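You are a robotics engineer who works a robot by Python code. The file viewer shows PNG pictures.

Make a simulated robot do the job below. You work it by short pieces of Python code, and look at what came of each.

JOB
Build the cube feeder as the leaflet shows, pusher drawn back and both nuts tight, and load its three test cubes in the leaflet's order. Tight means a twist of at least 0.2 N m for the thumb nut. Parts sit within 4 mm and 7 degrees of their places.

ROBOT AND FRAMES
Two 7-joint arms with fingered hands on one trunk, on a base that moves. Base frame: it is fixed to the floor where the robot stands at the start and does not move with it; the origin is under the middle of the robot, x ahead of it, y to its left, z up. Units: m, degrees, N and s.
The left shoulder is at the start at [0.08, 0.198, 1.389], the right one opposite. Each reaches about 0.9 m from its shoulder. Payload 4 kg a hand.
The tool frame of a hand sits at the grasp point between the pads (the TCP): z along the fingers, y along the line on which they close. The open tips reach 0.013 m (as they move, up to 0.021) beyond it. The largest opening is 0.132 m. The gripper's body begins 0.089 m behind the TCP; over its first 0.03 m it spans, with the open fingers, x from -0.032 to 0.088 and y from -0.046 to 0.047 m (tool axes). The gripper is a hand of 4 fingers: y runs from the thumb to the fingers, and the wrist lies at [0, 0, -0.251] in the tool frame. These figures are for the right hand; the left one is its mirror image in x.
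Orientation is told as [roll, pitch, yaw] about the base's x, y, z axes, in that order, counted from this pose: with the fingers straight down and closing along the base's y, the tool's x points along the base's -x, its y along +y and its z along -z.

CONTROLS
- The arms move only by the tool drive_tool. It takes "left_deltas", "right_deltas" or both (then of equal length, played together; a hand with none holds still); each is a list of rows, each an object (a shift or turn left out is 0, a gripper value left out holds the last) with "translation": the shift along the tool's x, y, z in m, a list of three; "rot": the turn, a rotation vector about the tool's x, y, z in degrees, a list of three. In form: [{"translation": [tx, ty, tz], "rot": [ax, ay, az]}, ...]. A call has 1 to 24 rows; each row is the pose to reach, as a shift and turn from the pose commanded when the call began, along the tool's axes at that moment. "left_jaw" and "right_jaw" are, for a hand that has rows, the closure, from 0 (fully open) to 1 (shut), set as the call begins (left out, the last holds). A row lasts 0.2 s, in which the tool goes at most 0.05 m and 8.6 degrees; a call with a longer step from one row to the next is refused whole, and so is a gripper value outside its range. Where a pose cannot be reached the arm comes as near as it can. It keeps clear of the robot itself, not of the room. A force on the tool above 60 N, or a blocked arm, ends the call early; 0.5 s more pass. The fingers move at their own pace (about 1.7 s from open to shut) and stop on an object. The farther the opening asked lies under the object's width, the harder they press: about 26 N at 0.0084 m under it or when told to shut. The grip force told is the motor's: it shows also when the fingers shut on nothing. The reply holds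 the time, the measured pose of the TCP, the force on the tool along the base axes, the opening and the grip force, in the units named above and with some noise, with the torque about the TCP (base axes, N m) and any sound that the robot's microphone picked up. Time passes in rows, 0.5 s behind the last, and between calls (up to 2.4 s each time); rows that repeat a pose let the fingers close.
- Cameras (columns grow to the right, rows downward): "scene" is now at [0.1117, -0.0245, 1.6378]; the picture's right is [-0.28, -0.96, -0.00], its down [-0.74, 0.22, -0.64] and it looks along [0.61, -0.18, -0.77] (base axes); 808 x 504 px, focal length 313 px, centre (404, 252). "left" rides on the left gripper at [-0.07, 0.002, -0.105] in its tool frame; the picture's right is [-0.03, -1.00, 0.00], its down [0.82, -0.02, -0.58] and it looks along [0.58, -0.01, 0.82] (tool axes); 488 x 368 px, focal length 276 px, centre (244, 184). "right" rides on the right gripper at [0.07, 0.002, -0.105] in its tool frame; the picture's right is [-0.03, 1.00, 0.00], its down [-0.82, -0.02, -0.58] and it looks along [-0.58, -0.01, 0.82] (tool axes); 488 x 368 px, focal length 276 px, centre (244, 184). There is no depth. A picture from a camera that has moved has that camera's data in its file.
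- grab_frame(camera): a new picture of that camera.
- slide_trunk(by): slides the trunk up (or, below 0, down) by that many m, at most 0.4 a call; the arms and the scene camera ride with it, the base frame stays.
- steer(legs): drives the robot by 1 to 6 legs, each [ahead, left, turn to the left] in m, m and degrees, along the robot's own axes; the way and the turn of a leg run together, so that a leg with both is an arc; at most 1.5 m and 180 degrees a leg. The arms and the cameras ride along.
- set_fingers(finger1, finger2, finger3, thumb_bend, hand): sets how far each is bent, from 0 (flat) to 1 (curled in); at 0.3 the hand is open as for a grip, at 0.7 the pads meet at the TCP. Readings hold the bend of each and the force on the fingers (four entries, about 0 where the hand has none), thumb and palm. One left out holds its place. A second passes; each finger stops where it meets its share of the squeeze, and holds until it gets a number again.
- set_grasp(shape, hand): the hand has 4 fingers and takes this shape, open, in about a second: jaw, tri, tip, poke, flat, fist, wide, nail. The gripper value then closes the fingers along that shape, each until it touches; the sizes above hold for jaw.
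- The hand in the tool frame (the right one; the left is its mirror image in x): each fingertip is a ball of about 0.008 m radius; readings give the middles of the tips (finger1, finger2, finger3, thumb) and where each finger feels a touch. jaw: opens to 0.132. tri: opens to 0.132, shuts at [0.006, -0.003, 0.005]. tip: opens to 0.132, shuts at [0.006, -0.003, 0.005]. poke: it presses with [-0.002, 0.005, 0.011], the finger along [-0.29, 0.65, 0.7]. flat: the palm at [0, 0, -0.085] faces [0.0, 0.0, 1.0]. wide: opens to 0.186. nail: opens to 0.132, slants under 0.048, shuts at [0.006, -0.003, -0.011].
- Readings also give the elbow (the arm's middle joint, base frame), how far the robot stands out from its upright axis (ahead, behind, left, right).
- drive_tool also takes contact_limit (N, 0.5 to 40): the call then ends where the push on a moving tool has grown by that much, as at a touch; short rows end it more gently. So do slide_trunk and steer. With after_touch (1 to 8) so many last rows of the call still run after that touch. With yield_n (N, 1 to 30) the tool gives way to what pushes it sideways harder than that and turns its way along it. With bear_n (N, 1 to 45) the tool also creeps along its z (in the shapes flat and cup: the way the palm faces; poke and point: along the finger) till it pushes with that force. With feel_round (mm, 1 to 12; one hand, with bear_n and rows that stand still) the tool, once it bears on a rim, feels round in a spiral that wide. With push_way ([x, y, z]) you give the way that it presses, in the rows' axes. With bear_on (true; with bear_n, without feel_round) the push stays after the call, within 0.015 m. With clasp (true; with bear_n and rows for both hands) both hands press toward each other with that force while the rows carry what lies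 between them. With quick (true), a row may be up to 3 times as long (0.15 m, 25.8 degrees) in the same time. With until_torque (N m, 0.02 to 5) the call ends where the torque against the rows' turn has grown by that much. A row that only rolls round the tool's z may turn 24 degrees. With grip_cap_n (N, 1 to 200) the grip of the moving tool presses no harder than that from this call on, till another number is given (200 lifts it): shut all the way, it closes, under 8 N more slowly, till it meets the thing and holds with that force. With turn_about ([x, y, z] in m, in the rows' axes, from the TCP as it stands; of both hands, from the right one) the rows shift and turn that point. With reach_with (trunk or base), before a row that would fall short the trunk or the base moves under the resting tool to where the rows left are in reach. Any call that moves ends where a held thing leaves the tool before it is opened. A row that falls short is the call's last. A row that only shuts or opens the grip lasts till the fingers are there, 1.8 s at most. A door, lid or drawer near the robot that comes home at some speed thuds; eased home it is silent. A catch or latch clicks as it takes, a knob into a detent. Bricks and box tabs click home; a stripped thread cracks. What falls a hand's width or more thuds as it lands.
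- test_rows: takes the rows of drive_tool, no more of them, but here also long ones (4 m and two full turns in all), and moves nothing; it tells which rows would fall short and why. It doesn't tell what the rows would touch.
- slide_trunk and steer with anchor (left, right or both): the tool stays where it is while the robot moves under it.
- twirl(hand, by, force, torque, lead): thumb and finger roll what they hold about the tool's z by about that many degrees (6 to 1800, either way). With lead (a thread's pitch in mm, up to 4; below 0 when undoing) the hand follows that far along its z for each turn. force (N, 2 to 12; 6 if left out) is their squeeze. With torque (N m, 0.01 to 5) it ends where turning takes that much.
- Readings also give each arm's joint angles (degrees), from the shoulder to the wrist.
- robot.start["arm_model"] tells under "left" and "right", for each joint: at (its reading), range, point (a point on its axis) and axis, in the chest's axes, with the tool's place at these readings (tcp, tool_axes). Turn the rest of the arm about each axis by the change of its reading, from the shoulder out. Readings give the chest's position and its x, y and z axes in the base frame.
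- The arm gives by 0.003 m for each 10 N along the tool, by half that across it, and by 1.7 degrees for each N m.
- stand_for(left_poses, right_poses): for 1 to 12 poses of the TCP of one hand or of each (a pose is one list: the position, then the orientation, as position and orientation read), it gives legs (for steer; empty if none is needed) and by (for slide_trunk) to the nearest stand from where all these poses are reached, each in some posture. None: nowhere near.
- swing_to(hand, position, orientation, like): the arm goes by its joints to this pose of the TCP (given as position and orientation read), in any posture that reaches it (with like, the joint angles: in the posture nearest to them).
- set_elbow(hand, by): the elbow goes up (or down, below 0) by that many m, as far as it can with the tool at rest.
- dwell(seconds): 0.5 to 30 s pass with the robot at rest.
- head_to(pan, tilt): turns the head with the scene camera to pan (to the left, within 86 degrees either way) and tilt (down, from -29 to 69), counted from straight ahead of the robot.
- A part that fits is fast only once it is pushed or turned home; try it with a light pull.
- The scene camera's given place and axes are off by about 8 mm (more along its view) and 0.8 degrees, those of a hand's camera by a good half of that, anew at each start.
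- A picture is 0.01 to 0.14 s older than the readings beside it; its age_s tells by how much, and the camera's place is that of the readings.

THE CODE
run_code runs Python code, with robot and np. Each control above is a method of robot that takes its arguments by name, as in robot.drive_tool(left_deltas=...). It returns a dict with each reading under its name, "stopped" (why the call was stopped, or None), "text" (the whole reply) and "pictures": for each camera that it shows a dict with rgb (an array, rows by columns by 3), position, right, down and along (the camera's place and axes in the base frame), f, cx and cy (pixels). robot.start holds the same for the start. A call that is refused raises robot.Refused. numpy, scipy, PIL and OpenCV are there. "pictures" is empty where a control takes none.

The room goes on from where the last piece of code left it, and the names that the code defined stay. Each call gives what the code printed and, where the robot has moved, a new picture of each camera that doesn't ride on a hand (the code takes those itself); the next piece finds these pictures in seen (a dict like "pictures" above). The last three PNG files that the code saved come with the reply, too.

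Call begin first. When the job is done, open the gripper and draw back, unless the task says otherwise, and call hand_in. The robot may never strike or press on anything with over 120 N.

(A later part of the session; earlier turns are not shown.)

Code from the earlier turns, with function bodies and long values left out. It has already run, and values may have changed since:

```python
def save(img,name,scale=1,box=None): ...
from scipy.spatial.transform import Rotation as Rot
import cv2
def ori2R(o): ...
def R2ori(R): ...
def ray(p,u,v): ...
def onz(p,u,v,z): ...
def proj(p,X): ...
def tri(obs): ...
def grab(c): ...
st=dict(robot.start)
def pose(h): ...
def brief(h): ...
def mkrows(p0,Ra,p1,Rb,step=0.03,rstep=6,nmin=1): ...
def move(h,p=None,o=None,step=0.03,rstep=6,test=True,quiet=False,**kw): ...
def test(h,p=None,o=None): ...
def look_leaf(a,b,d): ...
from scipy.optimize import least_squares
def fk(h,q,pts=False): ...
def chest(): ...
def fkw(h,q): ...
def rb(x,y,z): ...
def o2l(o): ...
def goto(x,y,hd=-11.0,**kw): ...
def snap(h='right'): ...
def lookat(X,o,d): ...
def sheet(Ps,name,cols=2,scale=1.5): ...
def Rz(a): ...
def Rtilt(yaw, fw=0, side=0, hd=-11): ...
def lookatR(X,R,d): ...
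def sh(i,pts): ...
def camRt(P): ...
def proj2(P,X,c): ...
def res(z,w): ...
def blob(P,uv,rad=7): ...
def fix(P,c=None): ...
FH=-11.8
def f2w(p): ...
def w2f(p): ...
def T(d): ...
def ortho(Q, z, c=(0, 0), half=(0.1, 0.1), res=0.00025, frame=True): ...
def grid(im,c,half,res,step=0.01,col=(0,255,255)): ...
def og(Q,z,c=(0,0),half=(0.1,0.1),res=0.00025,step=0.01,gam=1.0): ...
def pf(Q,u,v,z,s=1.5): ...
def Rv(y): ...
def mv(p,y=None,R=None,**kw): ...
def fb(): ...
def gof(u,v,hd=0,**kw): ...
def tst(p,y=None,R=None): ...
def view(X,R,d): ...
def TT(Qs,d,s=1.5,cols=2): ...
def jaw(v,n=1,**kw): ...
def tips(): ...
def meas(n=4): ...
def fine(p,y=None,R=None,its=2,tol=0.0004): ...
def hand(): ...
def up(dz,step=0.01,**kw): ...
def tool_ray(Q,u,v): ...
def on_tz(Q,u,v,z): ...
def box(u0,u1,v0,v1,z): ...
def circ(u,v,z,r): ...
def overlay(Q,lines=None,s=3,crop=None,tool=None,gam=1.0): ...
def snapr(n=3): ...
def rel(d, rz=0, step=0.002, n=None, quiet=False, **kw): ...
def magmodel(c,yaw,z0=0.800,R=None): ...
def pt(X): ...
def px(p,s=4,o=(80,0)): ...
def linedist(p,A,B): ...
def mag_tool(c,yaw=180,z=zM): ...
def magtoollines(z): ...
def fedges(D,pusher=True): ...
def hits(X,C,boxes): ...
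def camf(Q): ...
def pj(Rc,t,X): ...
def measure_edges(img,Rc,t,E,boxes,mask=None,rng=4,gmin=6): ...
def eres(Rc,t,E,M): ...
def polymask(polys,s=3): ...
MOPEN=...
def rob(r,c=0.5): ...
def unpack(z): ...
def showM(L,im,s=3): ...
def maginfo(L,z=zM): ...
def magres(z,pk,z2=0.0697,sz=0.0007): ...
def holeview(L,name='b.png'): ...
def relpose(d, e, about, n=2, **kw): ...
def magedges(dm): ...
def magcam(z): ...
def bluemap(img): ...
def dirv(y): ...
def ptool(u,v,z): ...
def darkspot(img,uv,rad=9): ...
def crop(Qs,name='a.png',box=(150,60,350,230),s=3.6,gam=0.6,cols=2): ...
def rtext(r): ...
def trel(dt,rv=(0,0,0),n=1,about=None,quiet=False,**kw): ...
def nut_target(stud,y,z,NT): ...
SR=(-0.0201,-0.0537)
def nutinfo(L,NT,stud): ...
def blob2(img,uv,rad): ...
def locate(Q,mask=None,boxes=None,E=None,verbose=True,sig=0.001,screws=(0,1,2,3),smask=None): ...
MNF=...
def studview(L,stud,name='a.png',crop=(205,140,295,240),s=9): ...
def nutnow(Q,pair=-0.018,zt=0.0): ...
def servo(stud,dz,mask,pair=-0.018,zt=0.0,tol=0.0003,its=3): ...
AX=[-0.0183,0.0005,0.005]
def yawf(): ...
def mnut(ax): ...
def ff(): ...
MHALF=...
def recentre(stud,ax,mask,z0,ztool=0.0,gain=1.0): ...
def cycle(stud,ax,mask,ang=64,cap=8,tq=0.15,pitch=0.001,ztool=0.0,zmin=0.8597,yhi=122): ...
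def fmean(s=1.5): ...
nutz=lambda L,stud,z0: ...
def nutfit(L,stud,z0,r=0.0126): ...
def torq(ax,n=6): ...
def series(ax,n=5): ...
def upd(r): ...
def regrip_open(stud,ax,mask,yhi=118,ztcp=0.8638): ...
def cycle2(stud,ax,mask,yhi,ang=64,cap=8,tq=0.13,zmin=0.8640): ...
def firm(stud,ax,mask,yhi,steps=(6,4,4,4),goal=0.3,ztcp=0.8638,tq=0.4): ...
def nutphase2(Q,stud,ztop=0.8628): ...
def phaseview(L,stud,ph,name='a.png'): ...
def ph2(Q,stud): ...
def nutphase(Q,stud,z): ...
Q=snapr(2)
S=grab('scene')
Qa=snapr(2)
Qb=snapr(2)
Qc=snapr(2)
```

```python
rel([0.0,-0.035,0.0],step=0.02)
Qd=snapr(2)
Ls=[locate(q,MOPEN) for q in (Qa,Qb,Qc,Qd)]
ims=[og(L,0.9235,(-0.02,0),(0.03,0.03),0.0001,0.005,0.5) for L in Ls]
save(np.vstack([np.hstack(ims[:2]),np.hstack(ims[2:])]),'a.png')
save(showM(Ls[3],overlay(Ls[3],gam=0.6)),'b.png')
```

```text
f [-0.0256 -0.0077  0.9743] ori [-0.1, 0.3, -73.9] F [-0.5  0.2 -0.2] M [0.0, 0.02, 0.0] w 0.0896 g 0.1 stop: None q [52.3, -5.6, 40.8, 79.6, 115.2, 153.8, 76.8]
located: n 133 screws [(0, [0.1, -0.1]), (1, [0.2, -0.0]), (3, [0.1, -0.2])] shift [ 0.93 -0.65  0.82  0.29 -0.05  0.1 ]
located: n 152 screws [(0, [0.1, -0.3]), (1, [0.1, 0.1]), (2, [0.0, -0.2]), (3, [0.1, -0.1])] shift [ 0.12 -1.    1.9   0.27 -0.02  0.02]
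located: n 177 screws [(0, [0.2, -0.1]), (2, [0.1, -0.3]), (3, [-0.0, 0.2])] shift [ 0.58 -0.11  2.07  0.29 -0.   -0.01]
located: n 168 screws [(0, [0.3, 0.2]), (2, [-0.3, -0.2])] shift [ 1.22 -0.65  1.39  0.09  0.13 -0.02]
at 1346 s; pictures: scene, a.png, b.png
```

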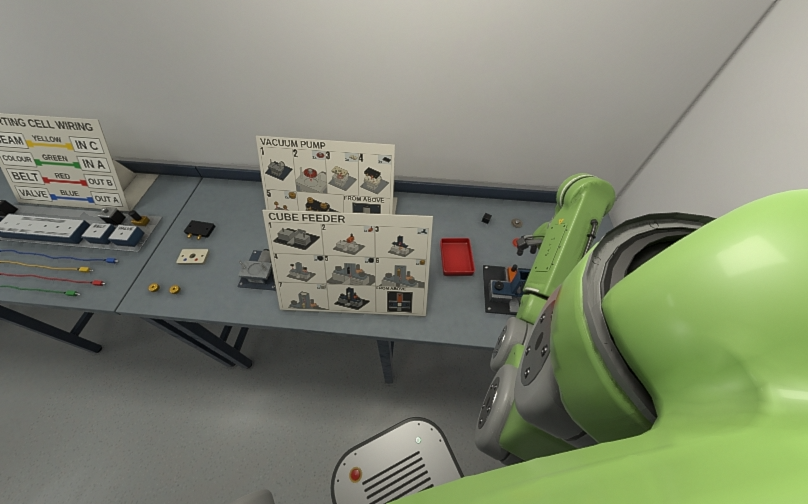

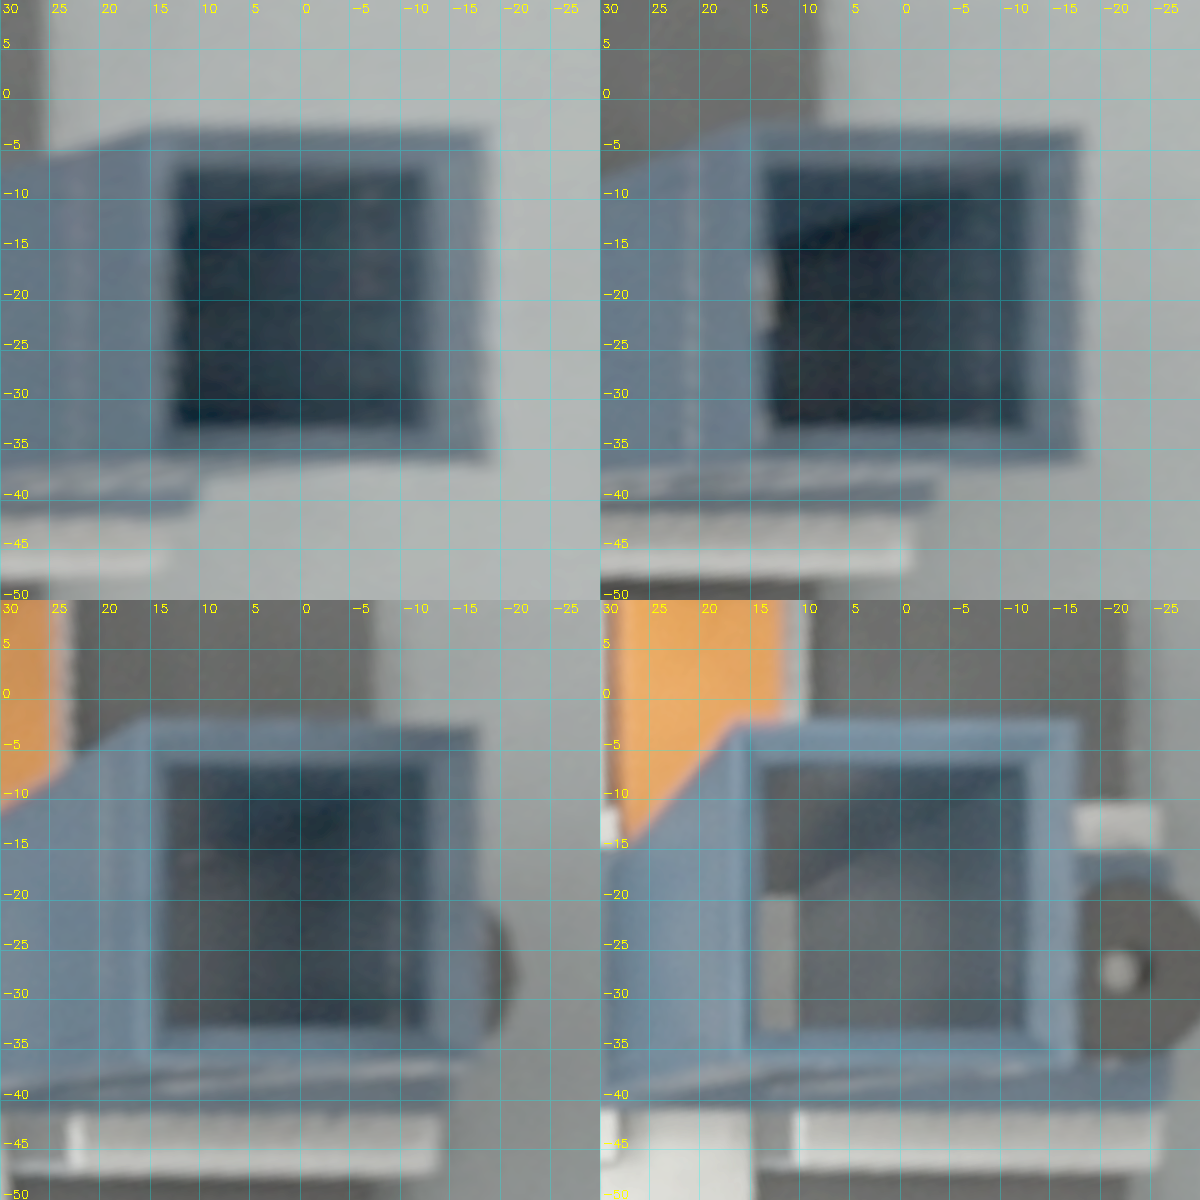

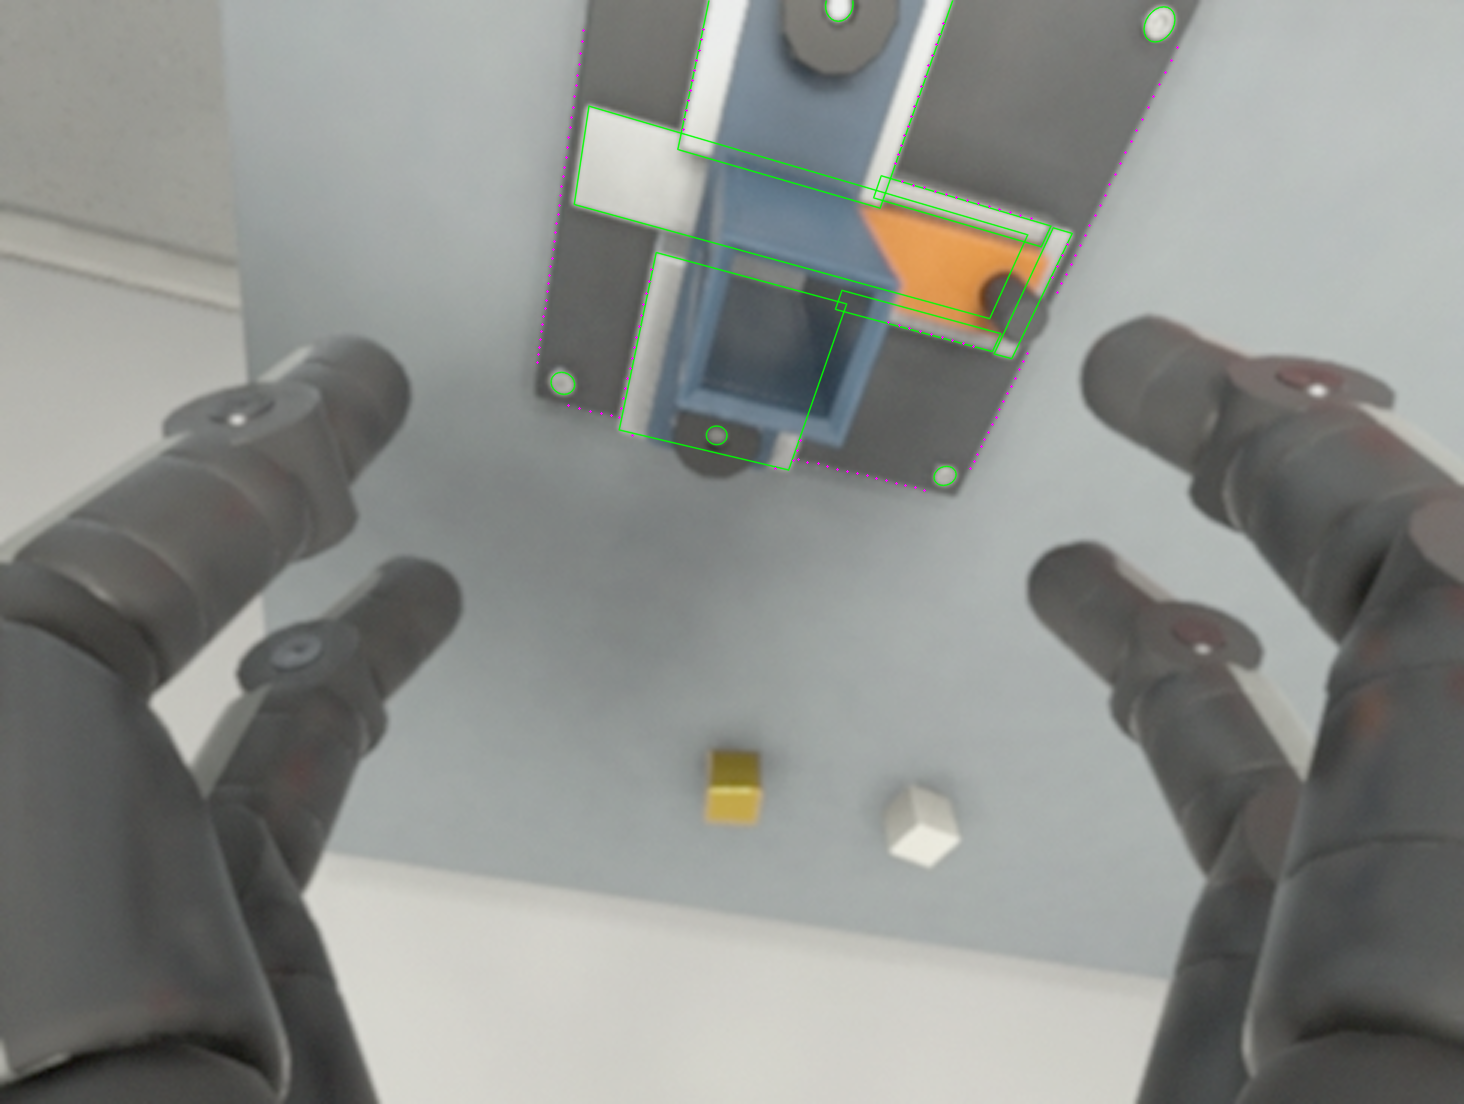

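```python
TC=np.array([-0.0198,0.0005]); ZT=0.9245
rel([0,0.11,0.025],step=0.02)
jaw(0.68)
gof(-0.57,0.04,30)
fb()
print(tst([-0.02,-0.10,1.0],0),tst([-0.016,-0.085,1.0],60))
```

```text
f [-0.0257  0.102   0.9985] ori [-0.1, 0.1, -73.9] F [-0.1 -0.   0. ] M [-0.06, 0.0, -0.01] w 0.0896 g 0.0 stop: None q [36.5, -14.0, 50.7, 81.5, 104.9, 165.0, 82.4]
base [0.0895, -0.0442, 18.3] None [0.0895, -0.0451, 1.4146]
base f [-0.566  0.039  0.   ]
f [-0.0272 -0.1313  0.9996] ori [0.0, 0.4, -73.9] F [-0.1 -0.5 -1.4] M [0.03, -0.04, 0.04] w 0.0422 g 0.1 stop: None q [36.6, -14.1, 50.8, 81.6, 105.0, 165.0, 82.3]
True True
at 1352 s; pictures: scene
```

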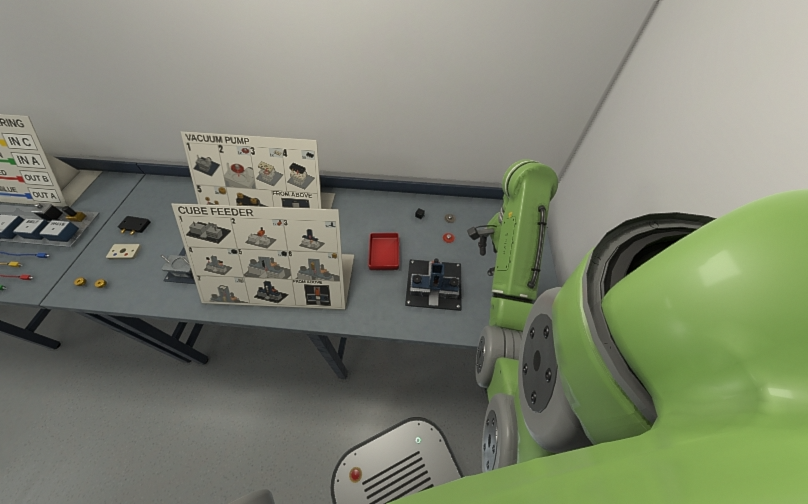

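```python
mv([-0.015,-0.12,0.985],0)
mv([-0.015,-0.11,0.975],60)
T=nut_target(SR,104,0.96,AX); print(T)
if tst([T[0],T[1]-0.015,0.96],104): mv([T[0],T[1]-0.015,0.96],104)
Q=snapr(2); L=locate(Q,MHALF); print(w2f(L['tcp']),w2f(Q['tcp']),nutphase(L,SR,0.8628))
save(showM(L,overlay(L,gam=0.6)),'b.png')
```

```text
f [-0.0134 -0.1182  0.9835] ori [-0.1, 0.0, 0.3] F [ 0.8 -0.4 -0.7] M [0.02, 0.01, 0.0] w 0.0422 g 0.0 stop: None q [34.4, -16.5, 57.4, 72.0, 119.3, 148.5, 24.8]
f [-0.0152 -0.1096  0.976 ] ori [0.0, 0.0, 59.8] F [ 0.1 -0.3  0.2] M [-0.02, 0.02, -0.03] w 0.0422 g 0.0 stop: None q [33.4, -21.2, 65.6, 64.6, 126.1, 140.0, -27.0]
[-0.01518768 -0.07133545  0.96      ]
f [-0.0162 -0.0866  0.959 ] ori [0.1, 0.0, 103.8] F [ 0.  -0.1  0.1] M [0.04, 0.04, 0.01] w 0.0422 g 0.2 stop: None q [29.9, -23.3, 68.5, 59.8, 131.2, 132.9, -62.5]
located: n 57 screws [(0, [-0.1, -0.1]), (2, [0.1, -0.1])] shift [-0.44 -0.27  0.44 -0.09  0.01 -0.07]
[-0.01627293 -0.0877929   0.96006973] [-0.01629497 -0.08657529  0.959     ] ((20.5, 29.0), array([-20.4, -53.6]), np.float64(12.56))
at 1360 s; pictures: scene, b.png
```

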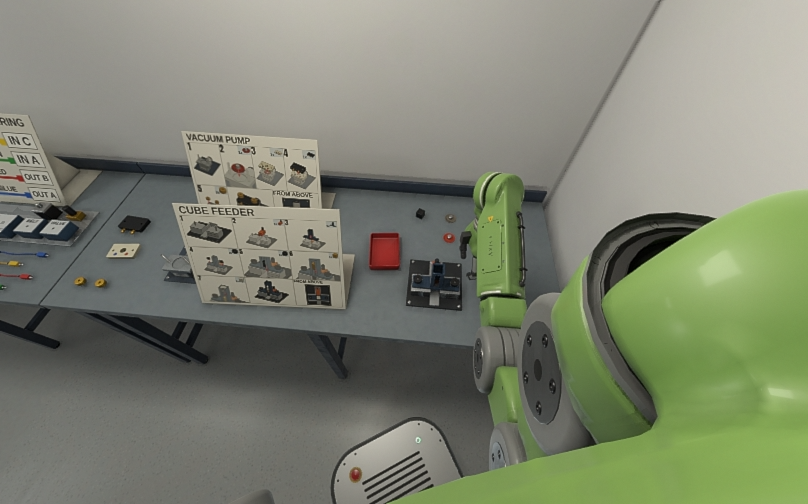

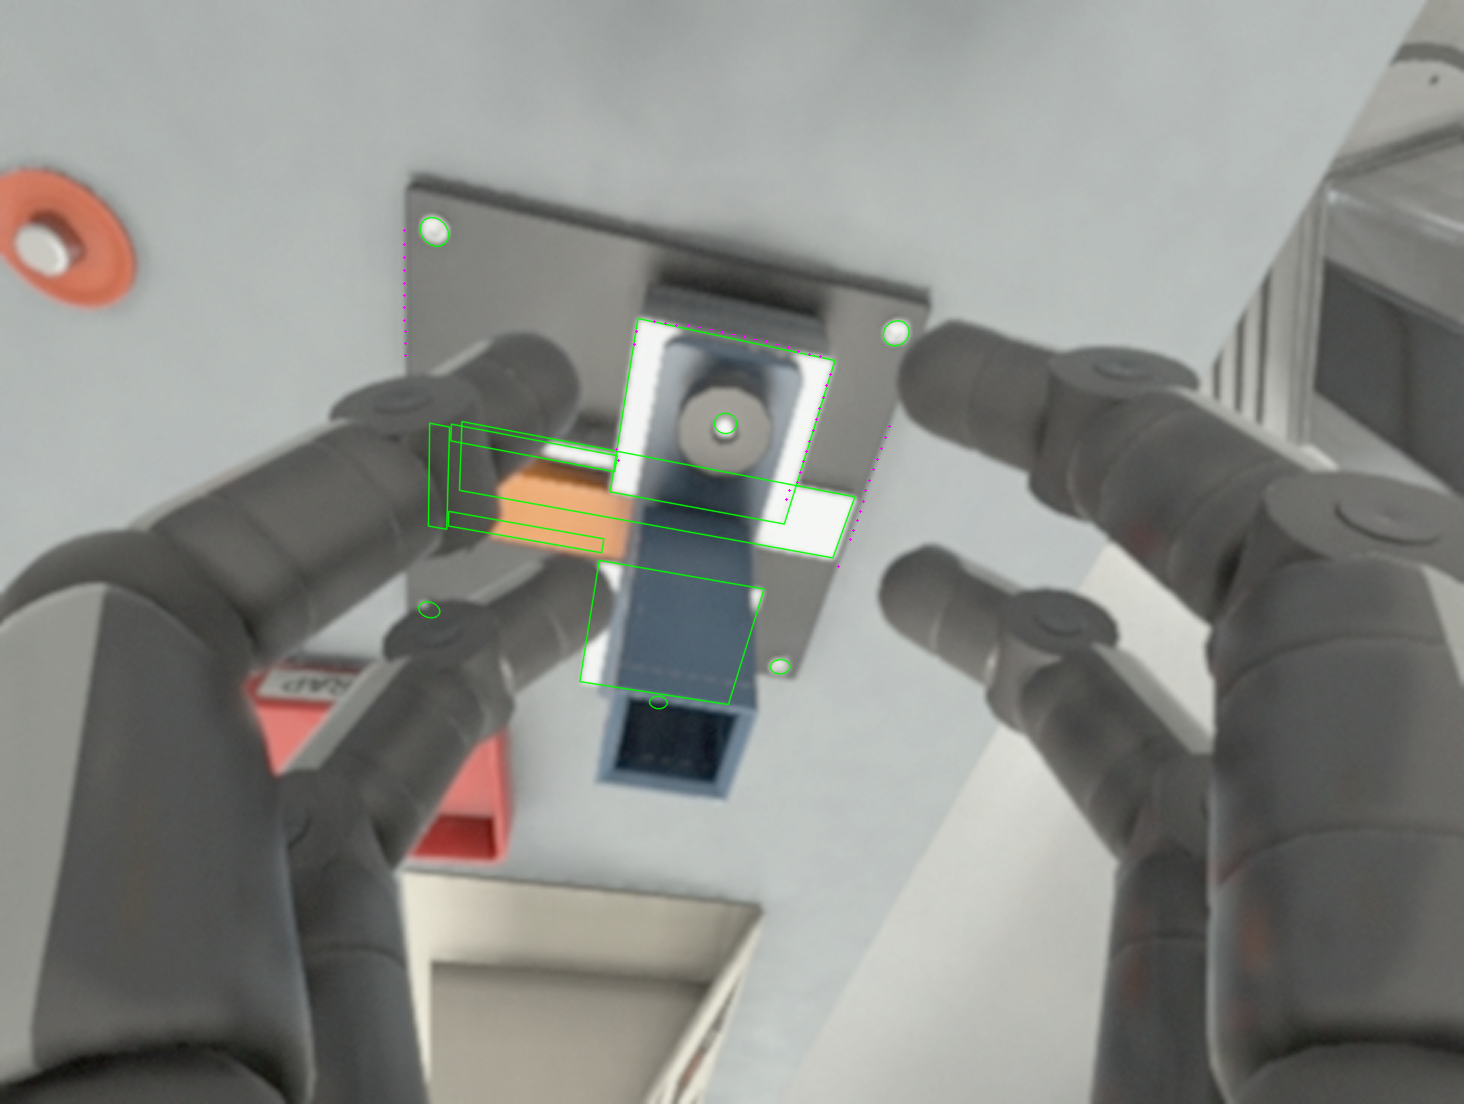

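```python
rel([0,0.006,-0.07],step=0.012)
mv([T[0],T[1],0.878],104,step=0.004)
Q=snapr(2); L=locate(Q,MHALF); a=w2f(L['tcp']+L['R']@np.array([AX[0],AX[1],0])); print(a,nutphase(L,SR,0.8628))
e=np.r_[np.array(SR)-a[:2],0.8645-st['right_position'][2]]; print(e)
r=rel(e,step=0.003,contact_limit=4)
Q=snapr(1); save(overlay(Q,gam=0.6,s=2),'b.png'); print(ff())
```

```text
f [-0.0156 -0.0814  0.8886] ori [0.1, -0.1, 103.7] F [-0.4  0.4 -0.3] M [0.02, 0.01, 0.0] w 0.0422 g 0.2 stop: None q [29.0, -18.8, 55.6, 59.7, 139.7, 119.2, -53.0]
f [-0.0159 -0.0725  0.8784] ori [0.1, -0.2, 104.1] F [ 0.8 -0.1  0.1] M [-0.01, 0.01, 0.0] w 0.0422 g 0.1 stop: None q [27.5, -17.8, 53.6, 59.3, 140.8, 117.1, -50.9]
located: n 80 screws [(2, [0.1, -0.3])] shift [-0.14  0.5   0.58 -0.12  0.29 -0.33]
[-0.02104034 -0.05355136  0.87929915] ((12.0, 11.0), array([-20.5, -52.6]), np.float64(12.72))
[ 0.00094034 -0.00014864 -0.0139    ]
f [-0.0146 -0.0714  0.865 ] ori [0.2, -0.2, 104.1] F [-0.2 -0.  -0.4] M [0.01, 0.01, -0.01] w 0.0422 g 0.1 stop: None q [27.5, -16.5, 51.3, 58.5, 142.3, 114.4, -49.4]
[0.  0.  0.  0.1]
at 1366 s; pictures: scene, b.png
```

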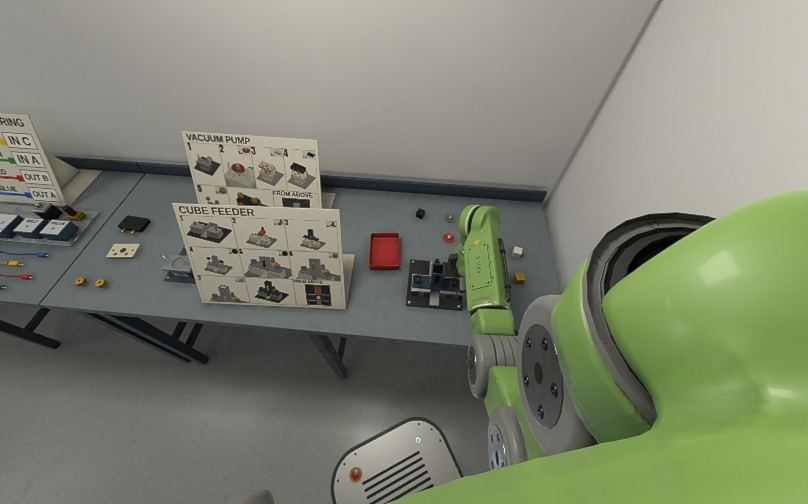

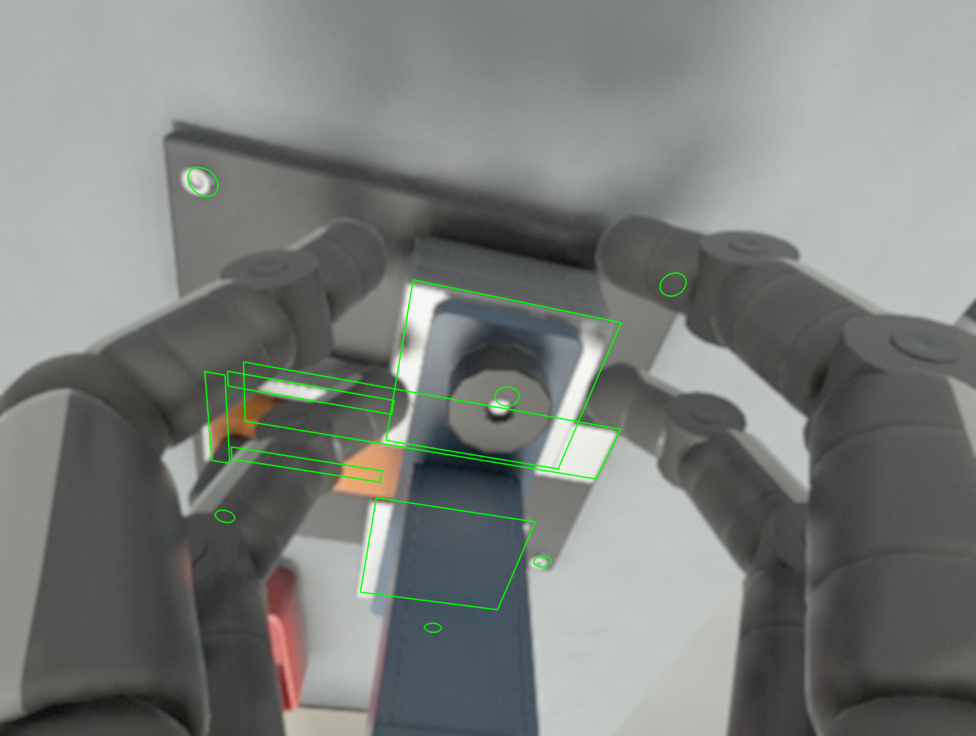

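```python
firm(SR,AX,MNF,104,steps=(5,3,3,3,3),goal=0.245)
```

```text
phase (19.0, 16.0) centre [-20.3 -53.2] e [-0.2  0.7 -1.6] yaw 104.1 14.1 [0.  0.1 0.1 0. ]
phase (21.0, 29.0) centre [-20.4 -53.2] e [ 0.4  0.2 -0.4] yaw 104.1 14.1 [0. 0. 0. 0.]
gripped 104.1 (-0.064, -0.043, array([-1.6,  1.3, -1.9])) [ 0.1 24.1 22.5  0. ] [None, [-0.0176, 0.0126, 0.0036], [-0.0188, -0.0123, 0.0045], None]
99.3 9.3 0.153 [0.124, 0.167, 0.122, 0.177] [-0.6 -0.9 -1.7] [ 0.  23.7 22.9  0.1] ((10.0, 8.5), array([-20.5, -51.9]), np.float64(12.63)) 
96.6 6.6 0.227 [0.246, 0.196, 0.2, 0.217] [-0.5 -1.5 -1.8] [ 0.  24.2 23.5  0. ] ((10.0, 12.0), array([-19.6, -53.3]), np.float64(12.5)) 
93.7 3.7 0.308 [0.302, 0.31, 0.293, 0.284] [-0.2 -1.1 -1.6] [ 0.  24.9 24.5  0. ] ((10.5, 23.5), array([-20.4, -53.6]), np.float64(12.2))
at 1381 s; pictures: scene, a.png
```

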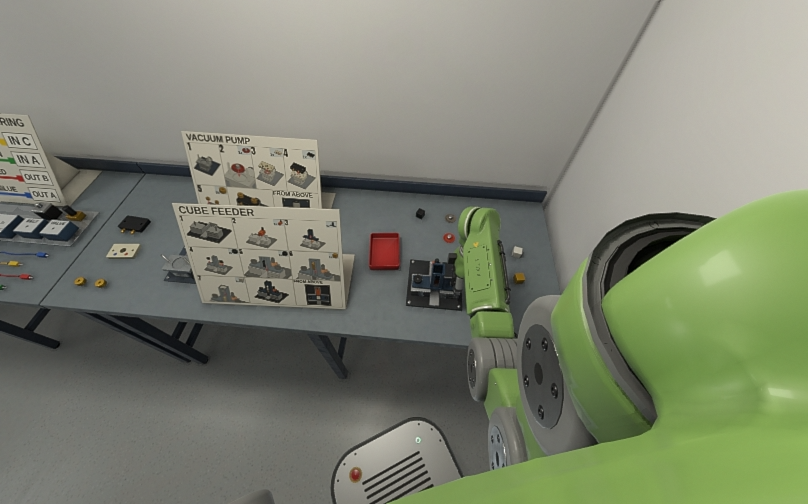

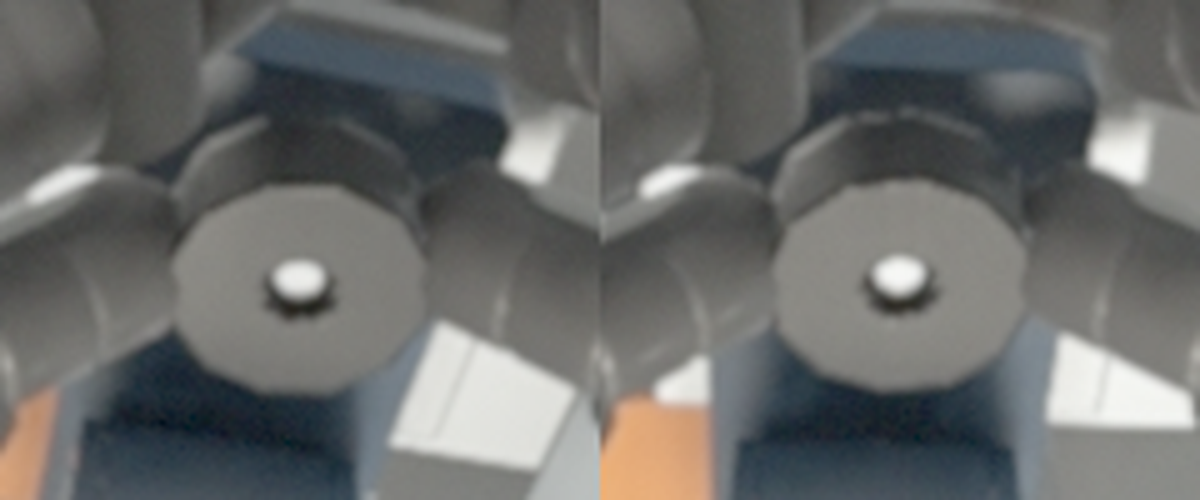

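```python
trel([0,0,0],[0,0,-8],n=3,about=AX)
jaw(0.76); jaw(0.68); up(0.03,0.008); rel([0,-0.02,0.10],step=0.02)
mv([-0.01,-0.11,0.99],45)
jaw(0.3)
gof(-0.42,0.04,30); fb()
for p,y in (([0.25,0.05,0.9],0),([0.273,0.064,0.82],0),([0.273,0.064,0.82],30),([-0.02,0.0,0.94],0),([-0.04,0.0,0.94],0),([-0.02,0.018,0.94],90),([0.06,-0.25,0.82],0),([0.155,-0.255,0.82],0)):
    print(p,y,tst(p,y))
```

```text
f [-0.0158 -0.0699  0.8642] ori [0.0, 0.4, 101.1] F [-0.3 -1.8 -2. ] M [-0.05, 0.04, -0.01] w 0.0042 g 25.6 stop: None q [27.2, -16.7, 50.6, 59.4, 142.0, 114.0, -45.7]
f [-0.015  -0.0722  0.8931] ori [-0.2, 0.4, 100.9] F [-0.6  0.1 -1.2] M [-0.03, -0.01, 0.0] w 0.0419 g 0.0 stop: None q [27.3, -18.9, 55.4, 61.0, 138.7, 120.1, -49.2]
f [-0.0149 -0.0903  0.9935] ori [-0.1, 0.2, 101.0] F [-0.1  0.1  0.9] M [0.0, 0.0, -0.01] w 0.0419 g 0.2 stop: None q [30.4, -24.4, 73.9, 59.8, 125.7, 140.2, -65.3]
f [-0.0098 -0.1111  0.9907] ori [-0.4, -0.2, 45.3] F [-0.3 -0.4 -0.8] M [0.03, -0.01, 0.01] w 0.0419 g 0.0 stop: None q [33.4, -18.1, 62.3, 68.1, 120.9, 146.5, -17.5]
base [0.2305, -0.0703, 18.1] None [0.2364, -0.0717, 1.4137]
base f [-0.422  0.043  0.   ]
f [ 0.1368 -0.1108  0.988 ] ori [0.1, 0.0, 45.0] F [ 0.4  0.9 -0.2] M [-0.01, 0.0, -0.01] w 0.0897 g 0.2 stop: None q [33.4, -17.9, 62.3, 67.8, 120.9, 146.8, -17.5]
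[0.25, 0.05, 0.9] 0 True
[0.273, 0.064, 0.82] 0 True
[0.273, 0.064, 0.82] 30 True
[-0.02, 0.0, 0.94] 0 True
[-0.04, 0.0, 0.94] 0 True
[-0.02, 0.018, 0.94] 90 True
[0.06, -0.25, 0.82] 0 True
[0.155, -0.255, 0.82] 0 True
at 1392 s; pictures: scene
```

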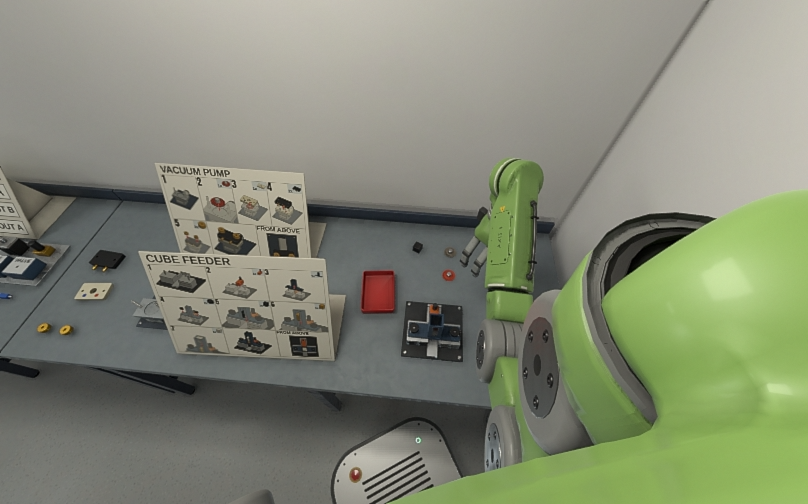

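```python
mv([0.22,0.05,0.96],0)
mv([0.235,0.06,0.89],0)
Qa=snapr(2)
mv([0.27,0.05,0.875],0)
Qb=snapr(2)
sheet([Qa,Qb],'a.png')
ims=[og(L,0.8245,(0.273,0.064),(0.035,0.035),0.0001,0.005,0.5) for L in (Qa,Qb)]
save(np.hstack(ims),'b.png')
```

```text
f [0.2163 0.0499 0.9616] ori [-0.1, -0.5, 0.1] F [ 0.4  0.9 -0.3] M [-0.02, 0.01, -0.01] w 0.0897 g 0.1 stop: None q [13.6, 15.0, 29.3, 63.1, 128.5, 136.4, 55.0]
f [0.2369 0.0596 0.8926] ori [-0.2, 0.3, 0.0] F [ 0.2 -0.7  0.2] M [0.0, 0.0, 0.01] w 0.0897 g 0.0 stop: None q [13.1, 24.8, 14.9, 55.0, 140.9, 116.6, 67.8]
f [0.269  0.0505 0.8745] ori [0.2, 0.3, -0.4] F [ 1.1 -0.4 -0.4] M [0.01, 0.0, 0.01] w 0.0897 g 0.1 stop: None q [15.4, 35.3, 7.3, 44.5, 147.0, 105.6, 71.7]
at 1398 s; pictures: scene, a.png, b.png
```

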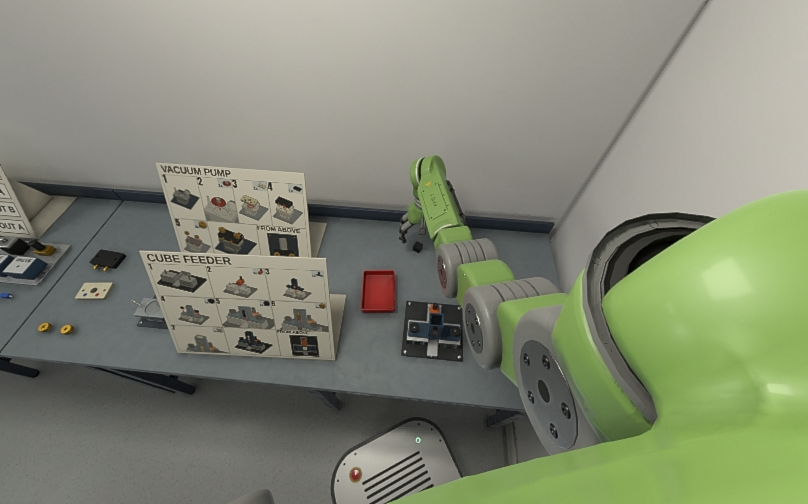

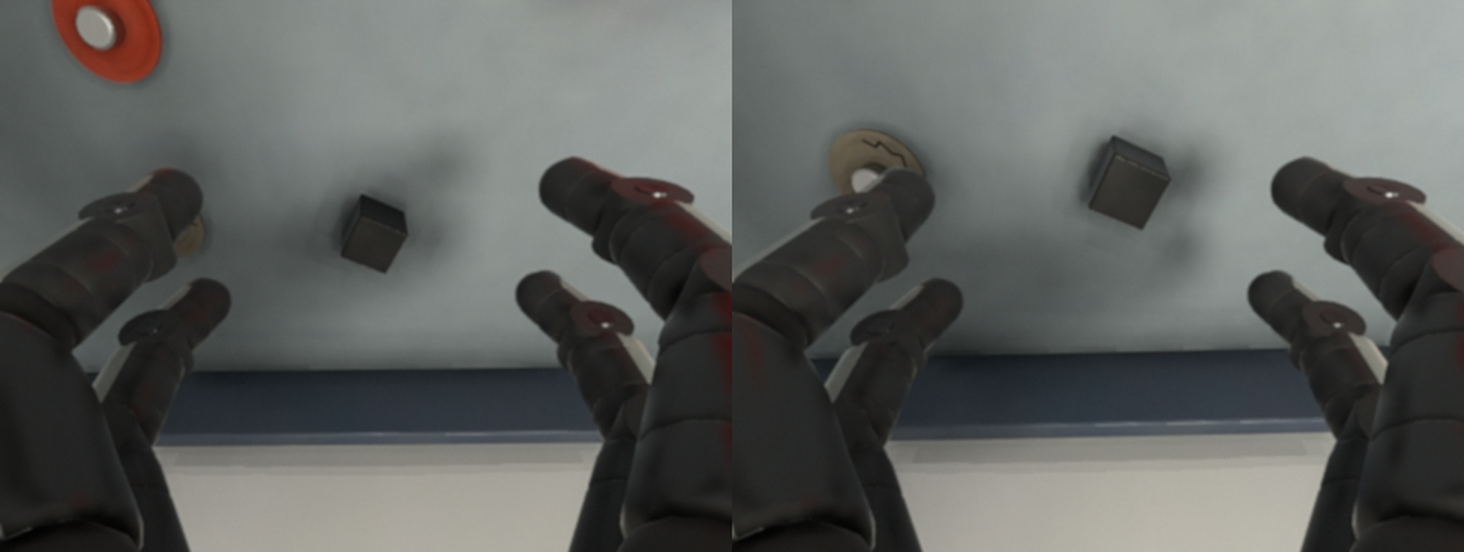

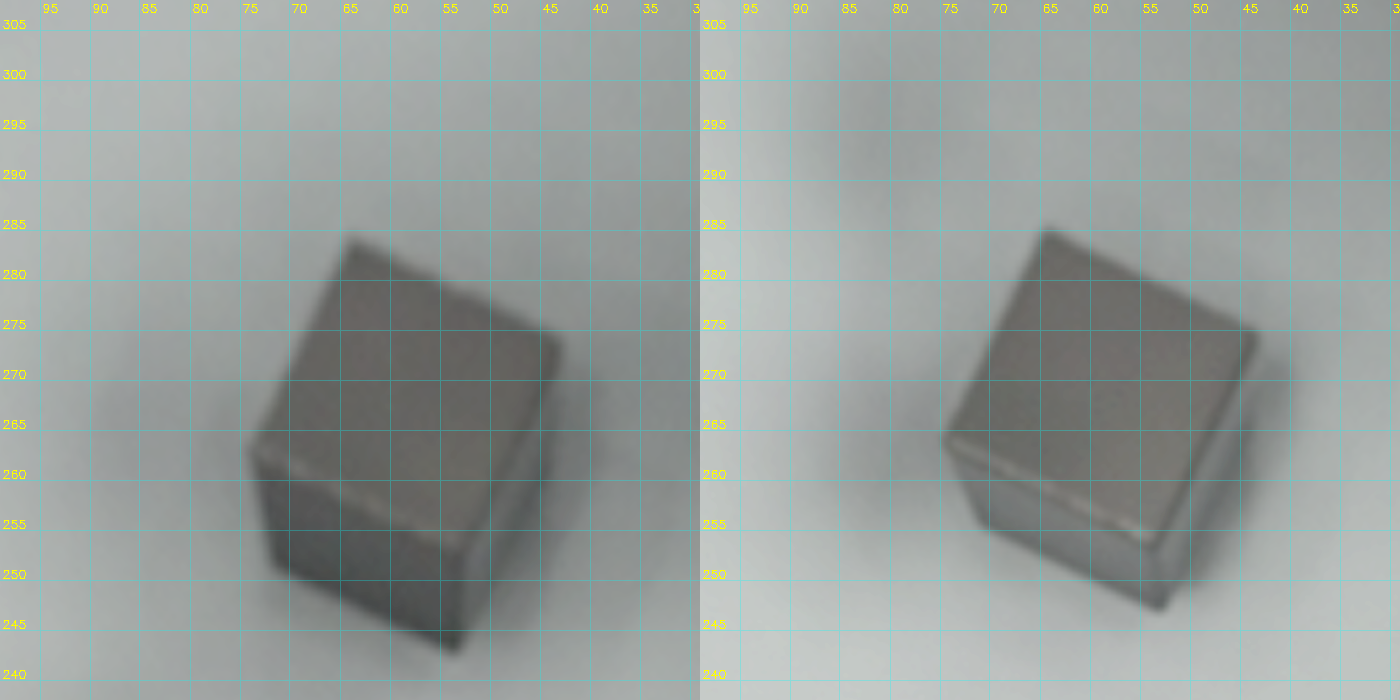

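```python
from scipy.ndimage import map_coordinates, gaussian_filter
import itertools
CV=np.array(list(itertools.product([-1,1],repeat=3)),float)
CE=[(i,j) for i in range(8) for j in range(i+1,8) if np.abs(CV[i]-CV[j]).sum()==2]
def cube_vis(c,Rk,t,a):
    tc=Rk.T@(t-c); out=[]
    for i,j in CE:
        m=(CV[i]+CV[j])/2; nv=sum(1 for k in range(3) if m[k]!=0 and m[k]*tc[k]>a/2+0.004)
        if nv: out.append((i,j,nv))
    return out
def edgefit(rgb,Rc,t,segs_fn,x0,sig,mask=None,rngs=(5,3,2),ns=9,minG=2.0):
    g=gaussian_filter(255*(rgb/255.)**0.6,(0.6,0.6,0)); x=np.array(x0,float); x0=x.copy()
    for rng in rngs:
        S=segs_fn(x,None); obs=[]
        for k,(A,B) in S.items():
            pa,pb=pj(Rc,t,A),pj(Rc,t,B); d=pb-pa; Ln=np.linalg.norm(d)
            if Ln<6: continue
            n=np.array([-d[1],d[0]])/Ln; ss=np.arange(-rng-1,rng+1.01,0.25)
            for a in np.linspace(0.14,0.86,ns):
                p=pj(Rc,t,A+(B-A)*a)
                if not(6<p[0]<481 and 6<p[1]<361) or (mask is not None and mask[int(p[1]),int(p[0])]): continue
                prof=0
                for o in (-1,0,1):
                    P=p+o*d/Ln+ss[:,None]*n-0.5
                    prof=prof+np.stack([map_coordinates(g[...,ch],[P[:,1],P[:,0]],order=1) for ch in range(3)],1)/3
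                G=np.linalg.norm(prof[8:]-prof[:-8],axis=1)/2/1.73; s2=ss[4:-4]; m=int(np.argmax(G))
                if m==0 or m==len(G)-1 or G[m]<minG: continue
                lo,hi=max(0,m-4),min(len(G),m+5); w=np.clip(G[lo:hi]-0.7*G[m],0,None)
                obs.append((k,a,p+n*(w@s2[lo:hi])/w.sum(),n,min(1,G[m]/8)))
        keys=list(S)
        def f(x):
            S=segs_fn(x,keys)
            r=np.array([w*(n@(pj(Rc,t,S[k][0]+(S[k][1]-S[k][0])*a)-p)) for k,a,p,n,w in obs])
            return np.r_[rob(r,0.5)/0.4,(x-x0)/sig]
        s=least_squares(f,x,x_scale=np.array(sig)); x=s.x
    return x,obs,float(np.sqrt(np.mean(s.fun[:len(obs)]**2))*0.4)
def cube_segs(t,Rb=np.eye(3)):
    def fn(x,keys):
        c=x[:3]; Rk=Rb@Rot.from_euler('xyz',x[3:6],degrees=True).as_matrix(); a=x[6]; V=c+(CV*a/2)@Rk.T
        if keys is None: keys=[(i,j) for i,j,nv in cube_vis(c,Rk,t,a)]
        return {k:(V[k[0]],V[k[1]]) for k in keys}
    return fn
def drawfit(rgb,Rc,t,S,obs,s=6,pad=25,gam=0.55,extra=None):
    im=cv2.resize(np.ascontiguousarray((255*(rgb/255.)**gam).astype(np.uint8)),None,fx=s,fy=s,interpolation=cv2.INTER_CUBIC); P=[]
    for A,B in list(S.values())+(extra or []):
        p=np.array([pj(Rc,t,np.array(A)),pj(Rc,t,np.array(B))]); P+=list(p); cv2.polylines(im,[np.round((p*s-0.5)*16).astype(np.int32)],False,(0,255,0),1,cv2.LINE_AA,4)
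    for o in obs: cv2.circle(im,tuple(int(v) for v in np.round(o[2]*s-0.5)),2,(255,0,255),-1)
    P=np.array(P); lo=np.maximum(P.min(0)-pad,0).astype(int); hi=(P.max(0)+pad).astype(int)
    return im[lo[1]*s:hi[1]*s,lo[0]*s:hi[0]*s]
def cube_table(Q,u,v,y,mask=None,name='b.png',rngs=(5,3,2)):
    Rc,t=camf(Q); fn=cube_segs(t)
    x,obs,e=edgefit(Q['rgb'],Rc,t,fn,[u,v,0.8128,0,0,y,0.024],[0.005,0.005,0.0002,0.1,0.1,10,0.0002],mask,rngs)
    print('cube',np.round(x[:3]*1000,1),np.round(x[3:6],1),round(x[6]*1000,1),'n',len(obs),'rms',round(e,2))
    if name: save(drawfit(Q['rgb'],Rc,t,fn(x,None),obs),name)
    return x
x=cube_table(Qb,0.2694,0.059,-25.8,name=None)
y=x[5]; P=x[:2]+0.018*dirv(y)
print(P,y,tst([P[0],P[1],0.85],y))
jaw(0.62,n=1)
mv([P[0],P[1],0.852],y)
Qc=snapr(2); x=cube_table(Qc,x[0],x[1],y)
save(overlay(Qc,[],s=2,gam=0.6),'a.png')
```

```text
cube [269.   58.6 812.8] [ -0.  -0. -25.] 24.0 n 62 rms 0.29
[0.28536479 0.05100969] -24.9549723349622 True
f [0.2863 0.0507 0.851 ] ori [0.1, 0.0, -24.5] F [0.9 0.6 0.2] M [0.04, 0.0, 0.01] w 0.0502 g 0.1 stop: None q [15.6, 46.8, -2.5, 33.4, 152.4, 92.8, 101.3]
cube [268.9  60.4 812.8] [ -0.   -0.  -26.1] 24.0 n 60 rms 0.29
at 1402 s; pictures: scene, b.png, a.png
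```

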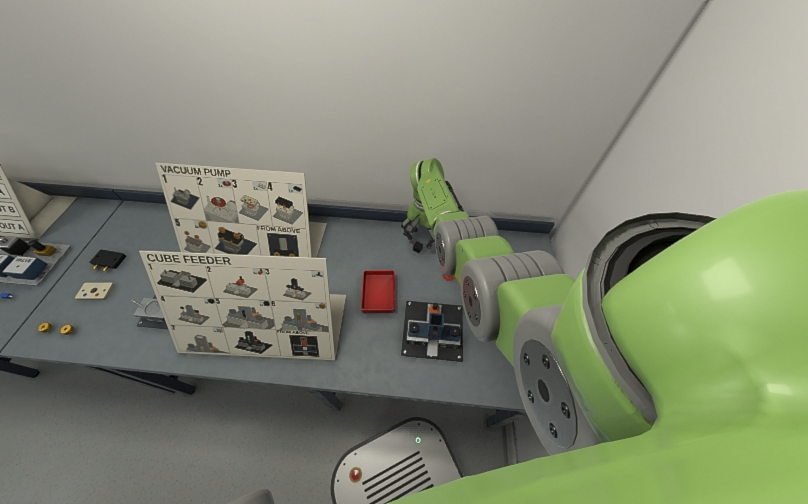

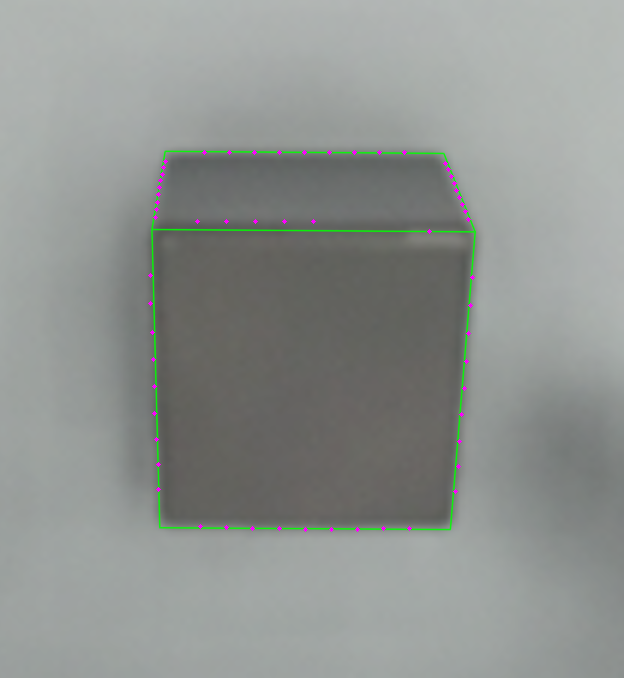

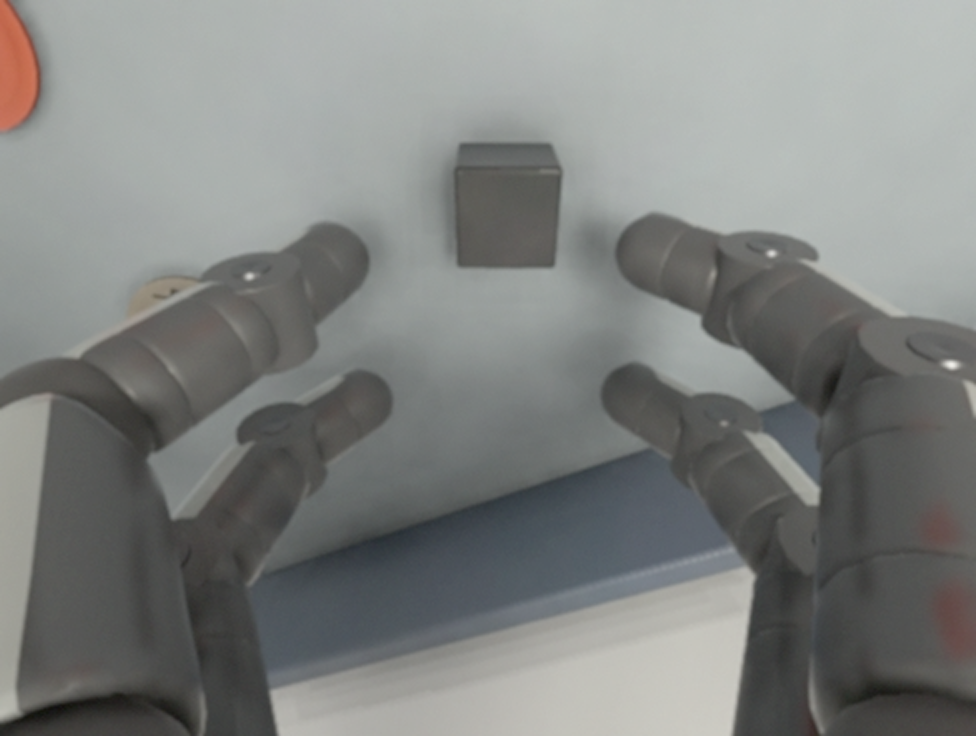

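```python
def cube_err(Q,x,z=0.8225):
    p=w2f(Q['tcp']); Rf=Rz(FH).T@Q['R']; ct=Rf.T@(x[:3]-p)
    y=R2ori(Q['R'])[2]-FH; dy=(x[5]-y+45)%90-45
    a=p+Rf@np.array([0.018,0.0003,0]); e=np.r_[x[:2]-a[:2],z-p[2]]
    print('cube in tool',np.round(ct*1000,1),'dyaw',round(dy,1),'e',np.round(e*1000,1)); return e,dy
NP=[0.018,0,0.005]
e,dy=cube_err(Qc,x)
relpose([e[0],e[1],e[2]+0.006],[0,0,dy],NP,n=6)
Q=snapr(2); x=cube_table(Q,x[0],x[1],x[5],name=None); e,dy=cube_err(Q,x)
relpose(e,[0,0,dy*0.8],NP,n=3,contact_limit=4)
Q=snapr(2); x=cube_table(Q,x[0],x[1],x[5]); e,dy=cube_err(Q,x)
save(overlay(Q,[],s=2,gam=0.6),'a.png')
```

```text
cube in tool [20.1  1.7 38. ] dyaw -1.6 e [ -1.4   2.2 -28.2]
f [0.2842 0.0519 0.8294] ori [-0.1, -0.1, -26.3] F [0.8 0.5 0. ] M [-0.01, 0.03, 0.02] w 0.0502 g 0.0 stop: None q [15.4, 60.1, -11.2, 15.3, 158.8, 75.6, 109.8]
cube [268.6  59.4 812.8] [ -0.   -0.  -25.7] 23.9 n 60 rms 0.28
cube in tool [17.5 -0.1 16.6] dyaw 0.6 e [ 0.3 -0.6 -6.9]
f [0.2836 0.0514 0.8241] ori [0.1, -0.4, -25.8] F [-0.6 -0.2  0.1] M [0.02, -0.02, 0.0] w 0.0502 g 0.0 stop: None q [15.4, 56.7, -9.3, 18.3, 158.2, 77.0, 108.8]
cube [268.2  60.6 812.8] [ -0.   -0.  -25.9] 24.1 n 63 rms 0.31
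cube in tool [18.2  1.4 11.2] dyaw -0.1 e [ 0.4  1.  -1.7]
at 1409 s; pictures: scene, b.png, a.png
```

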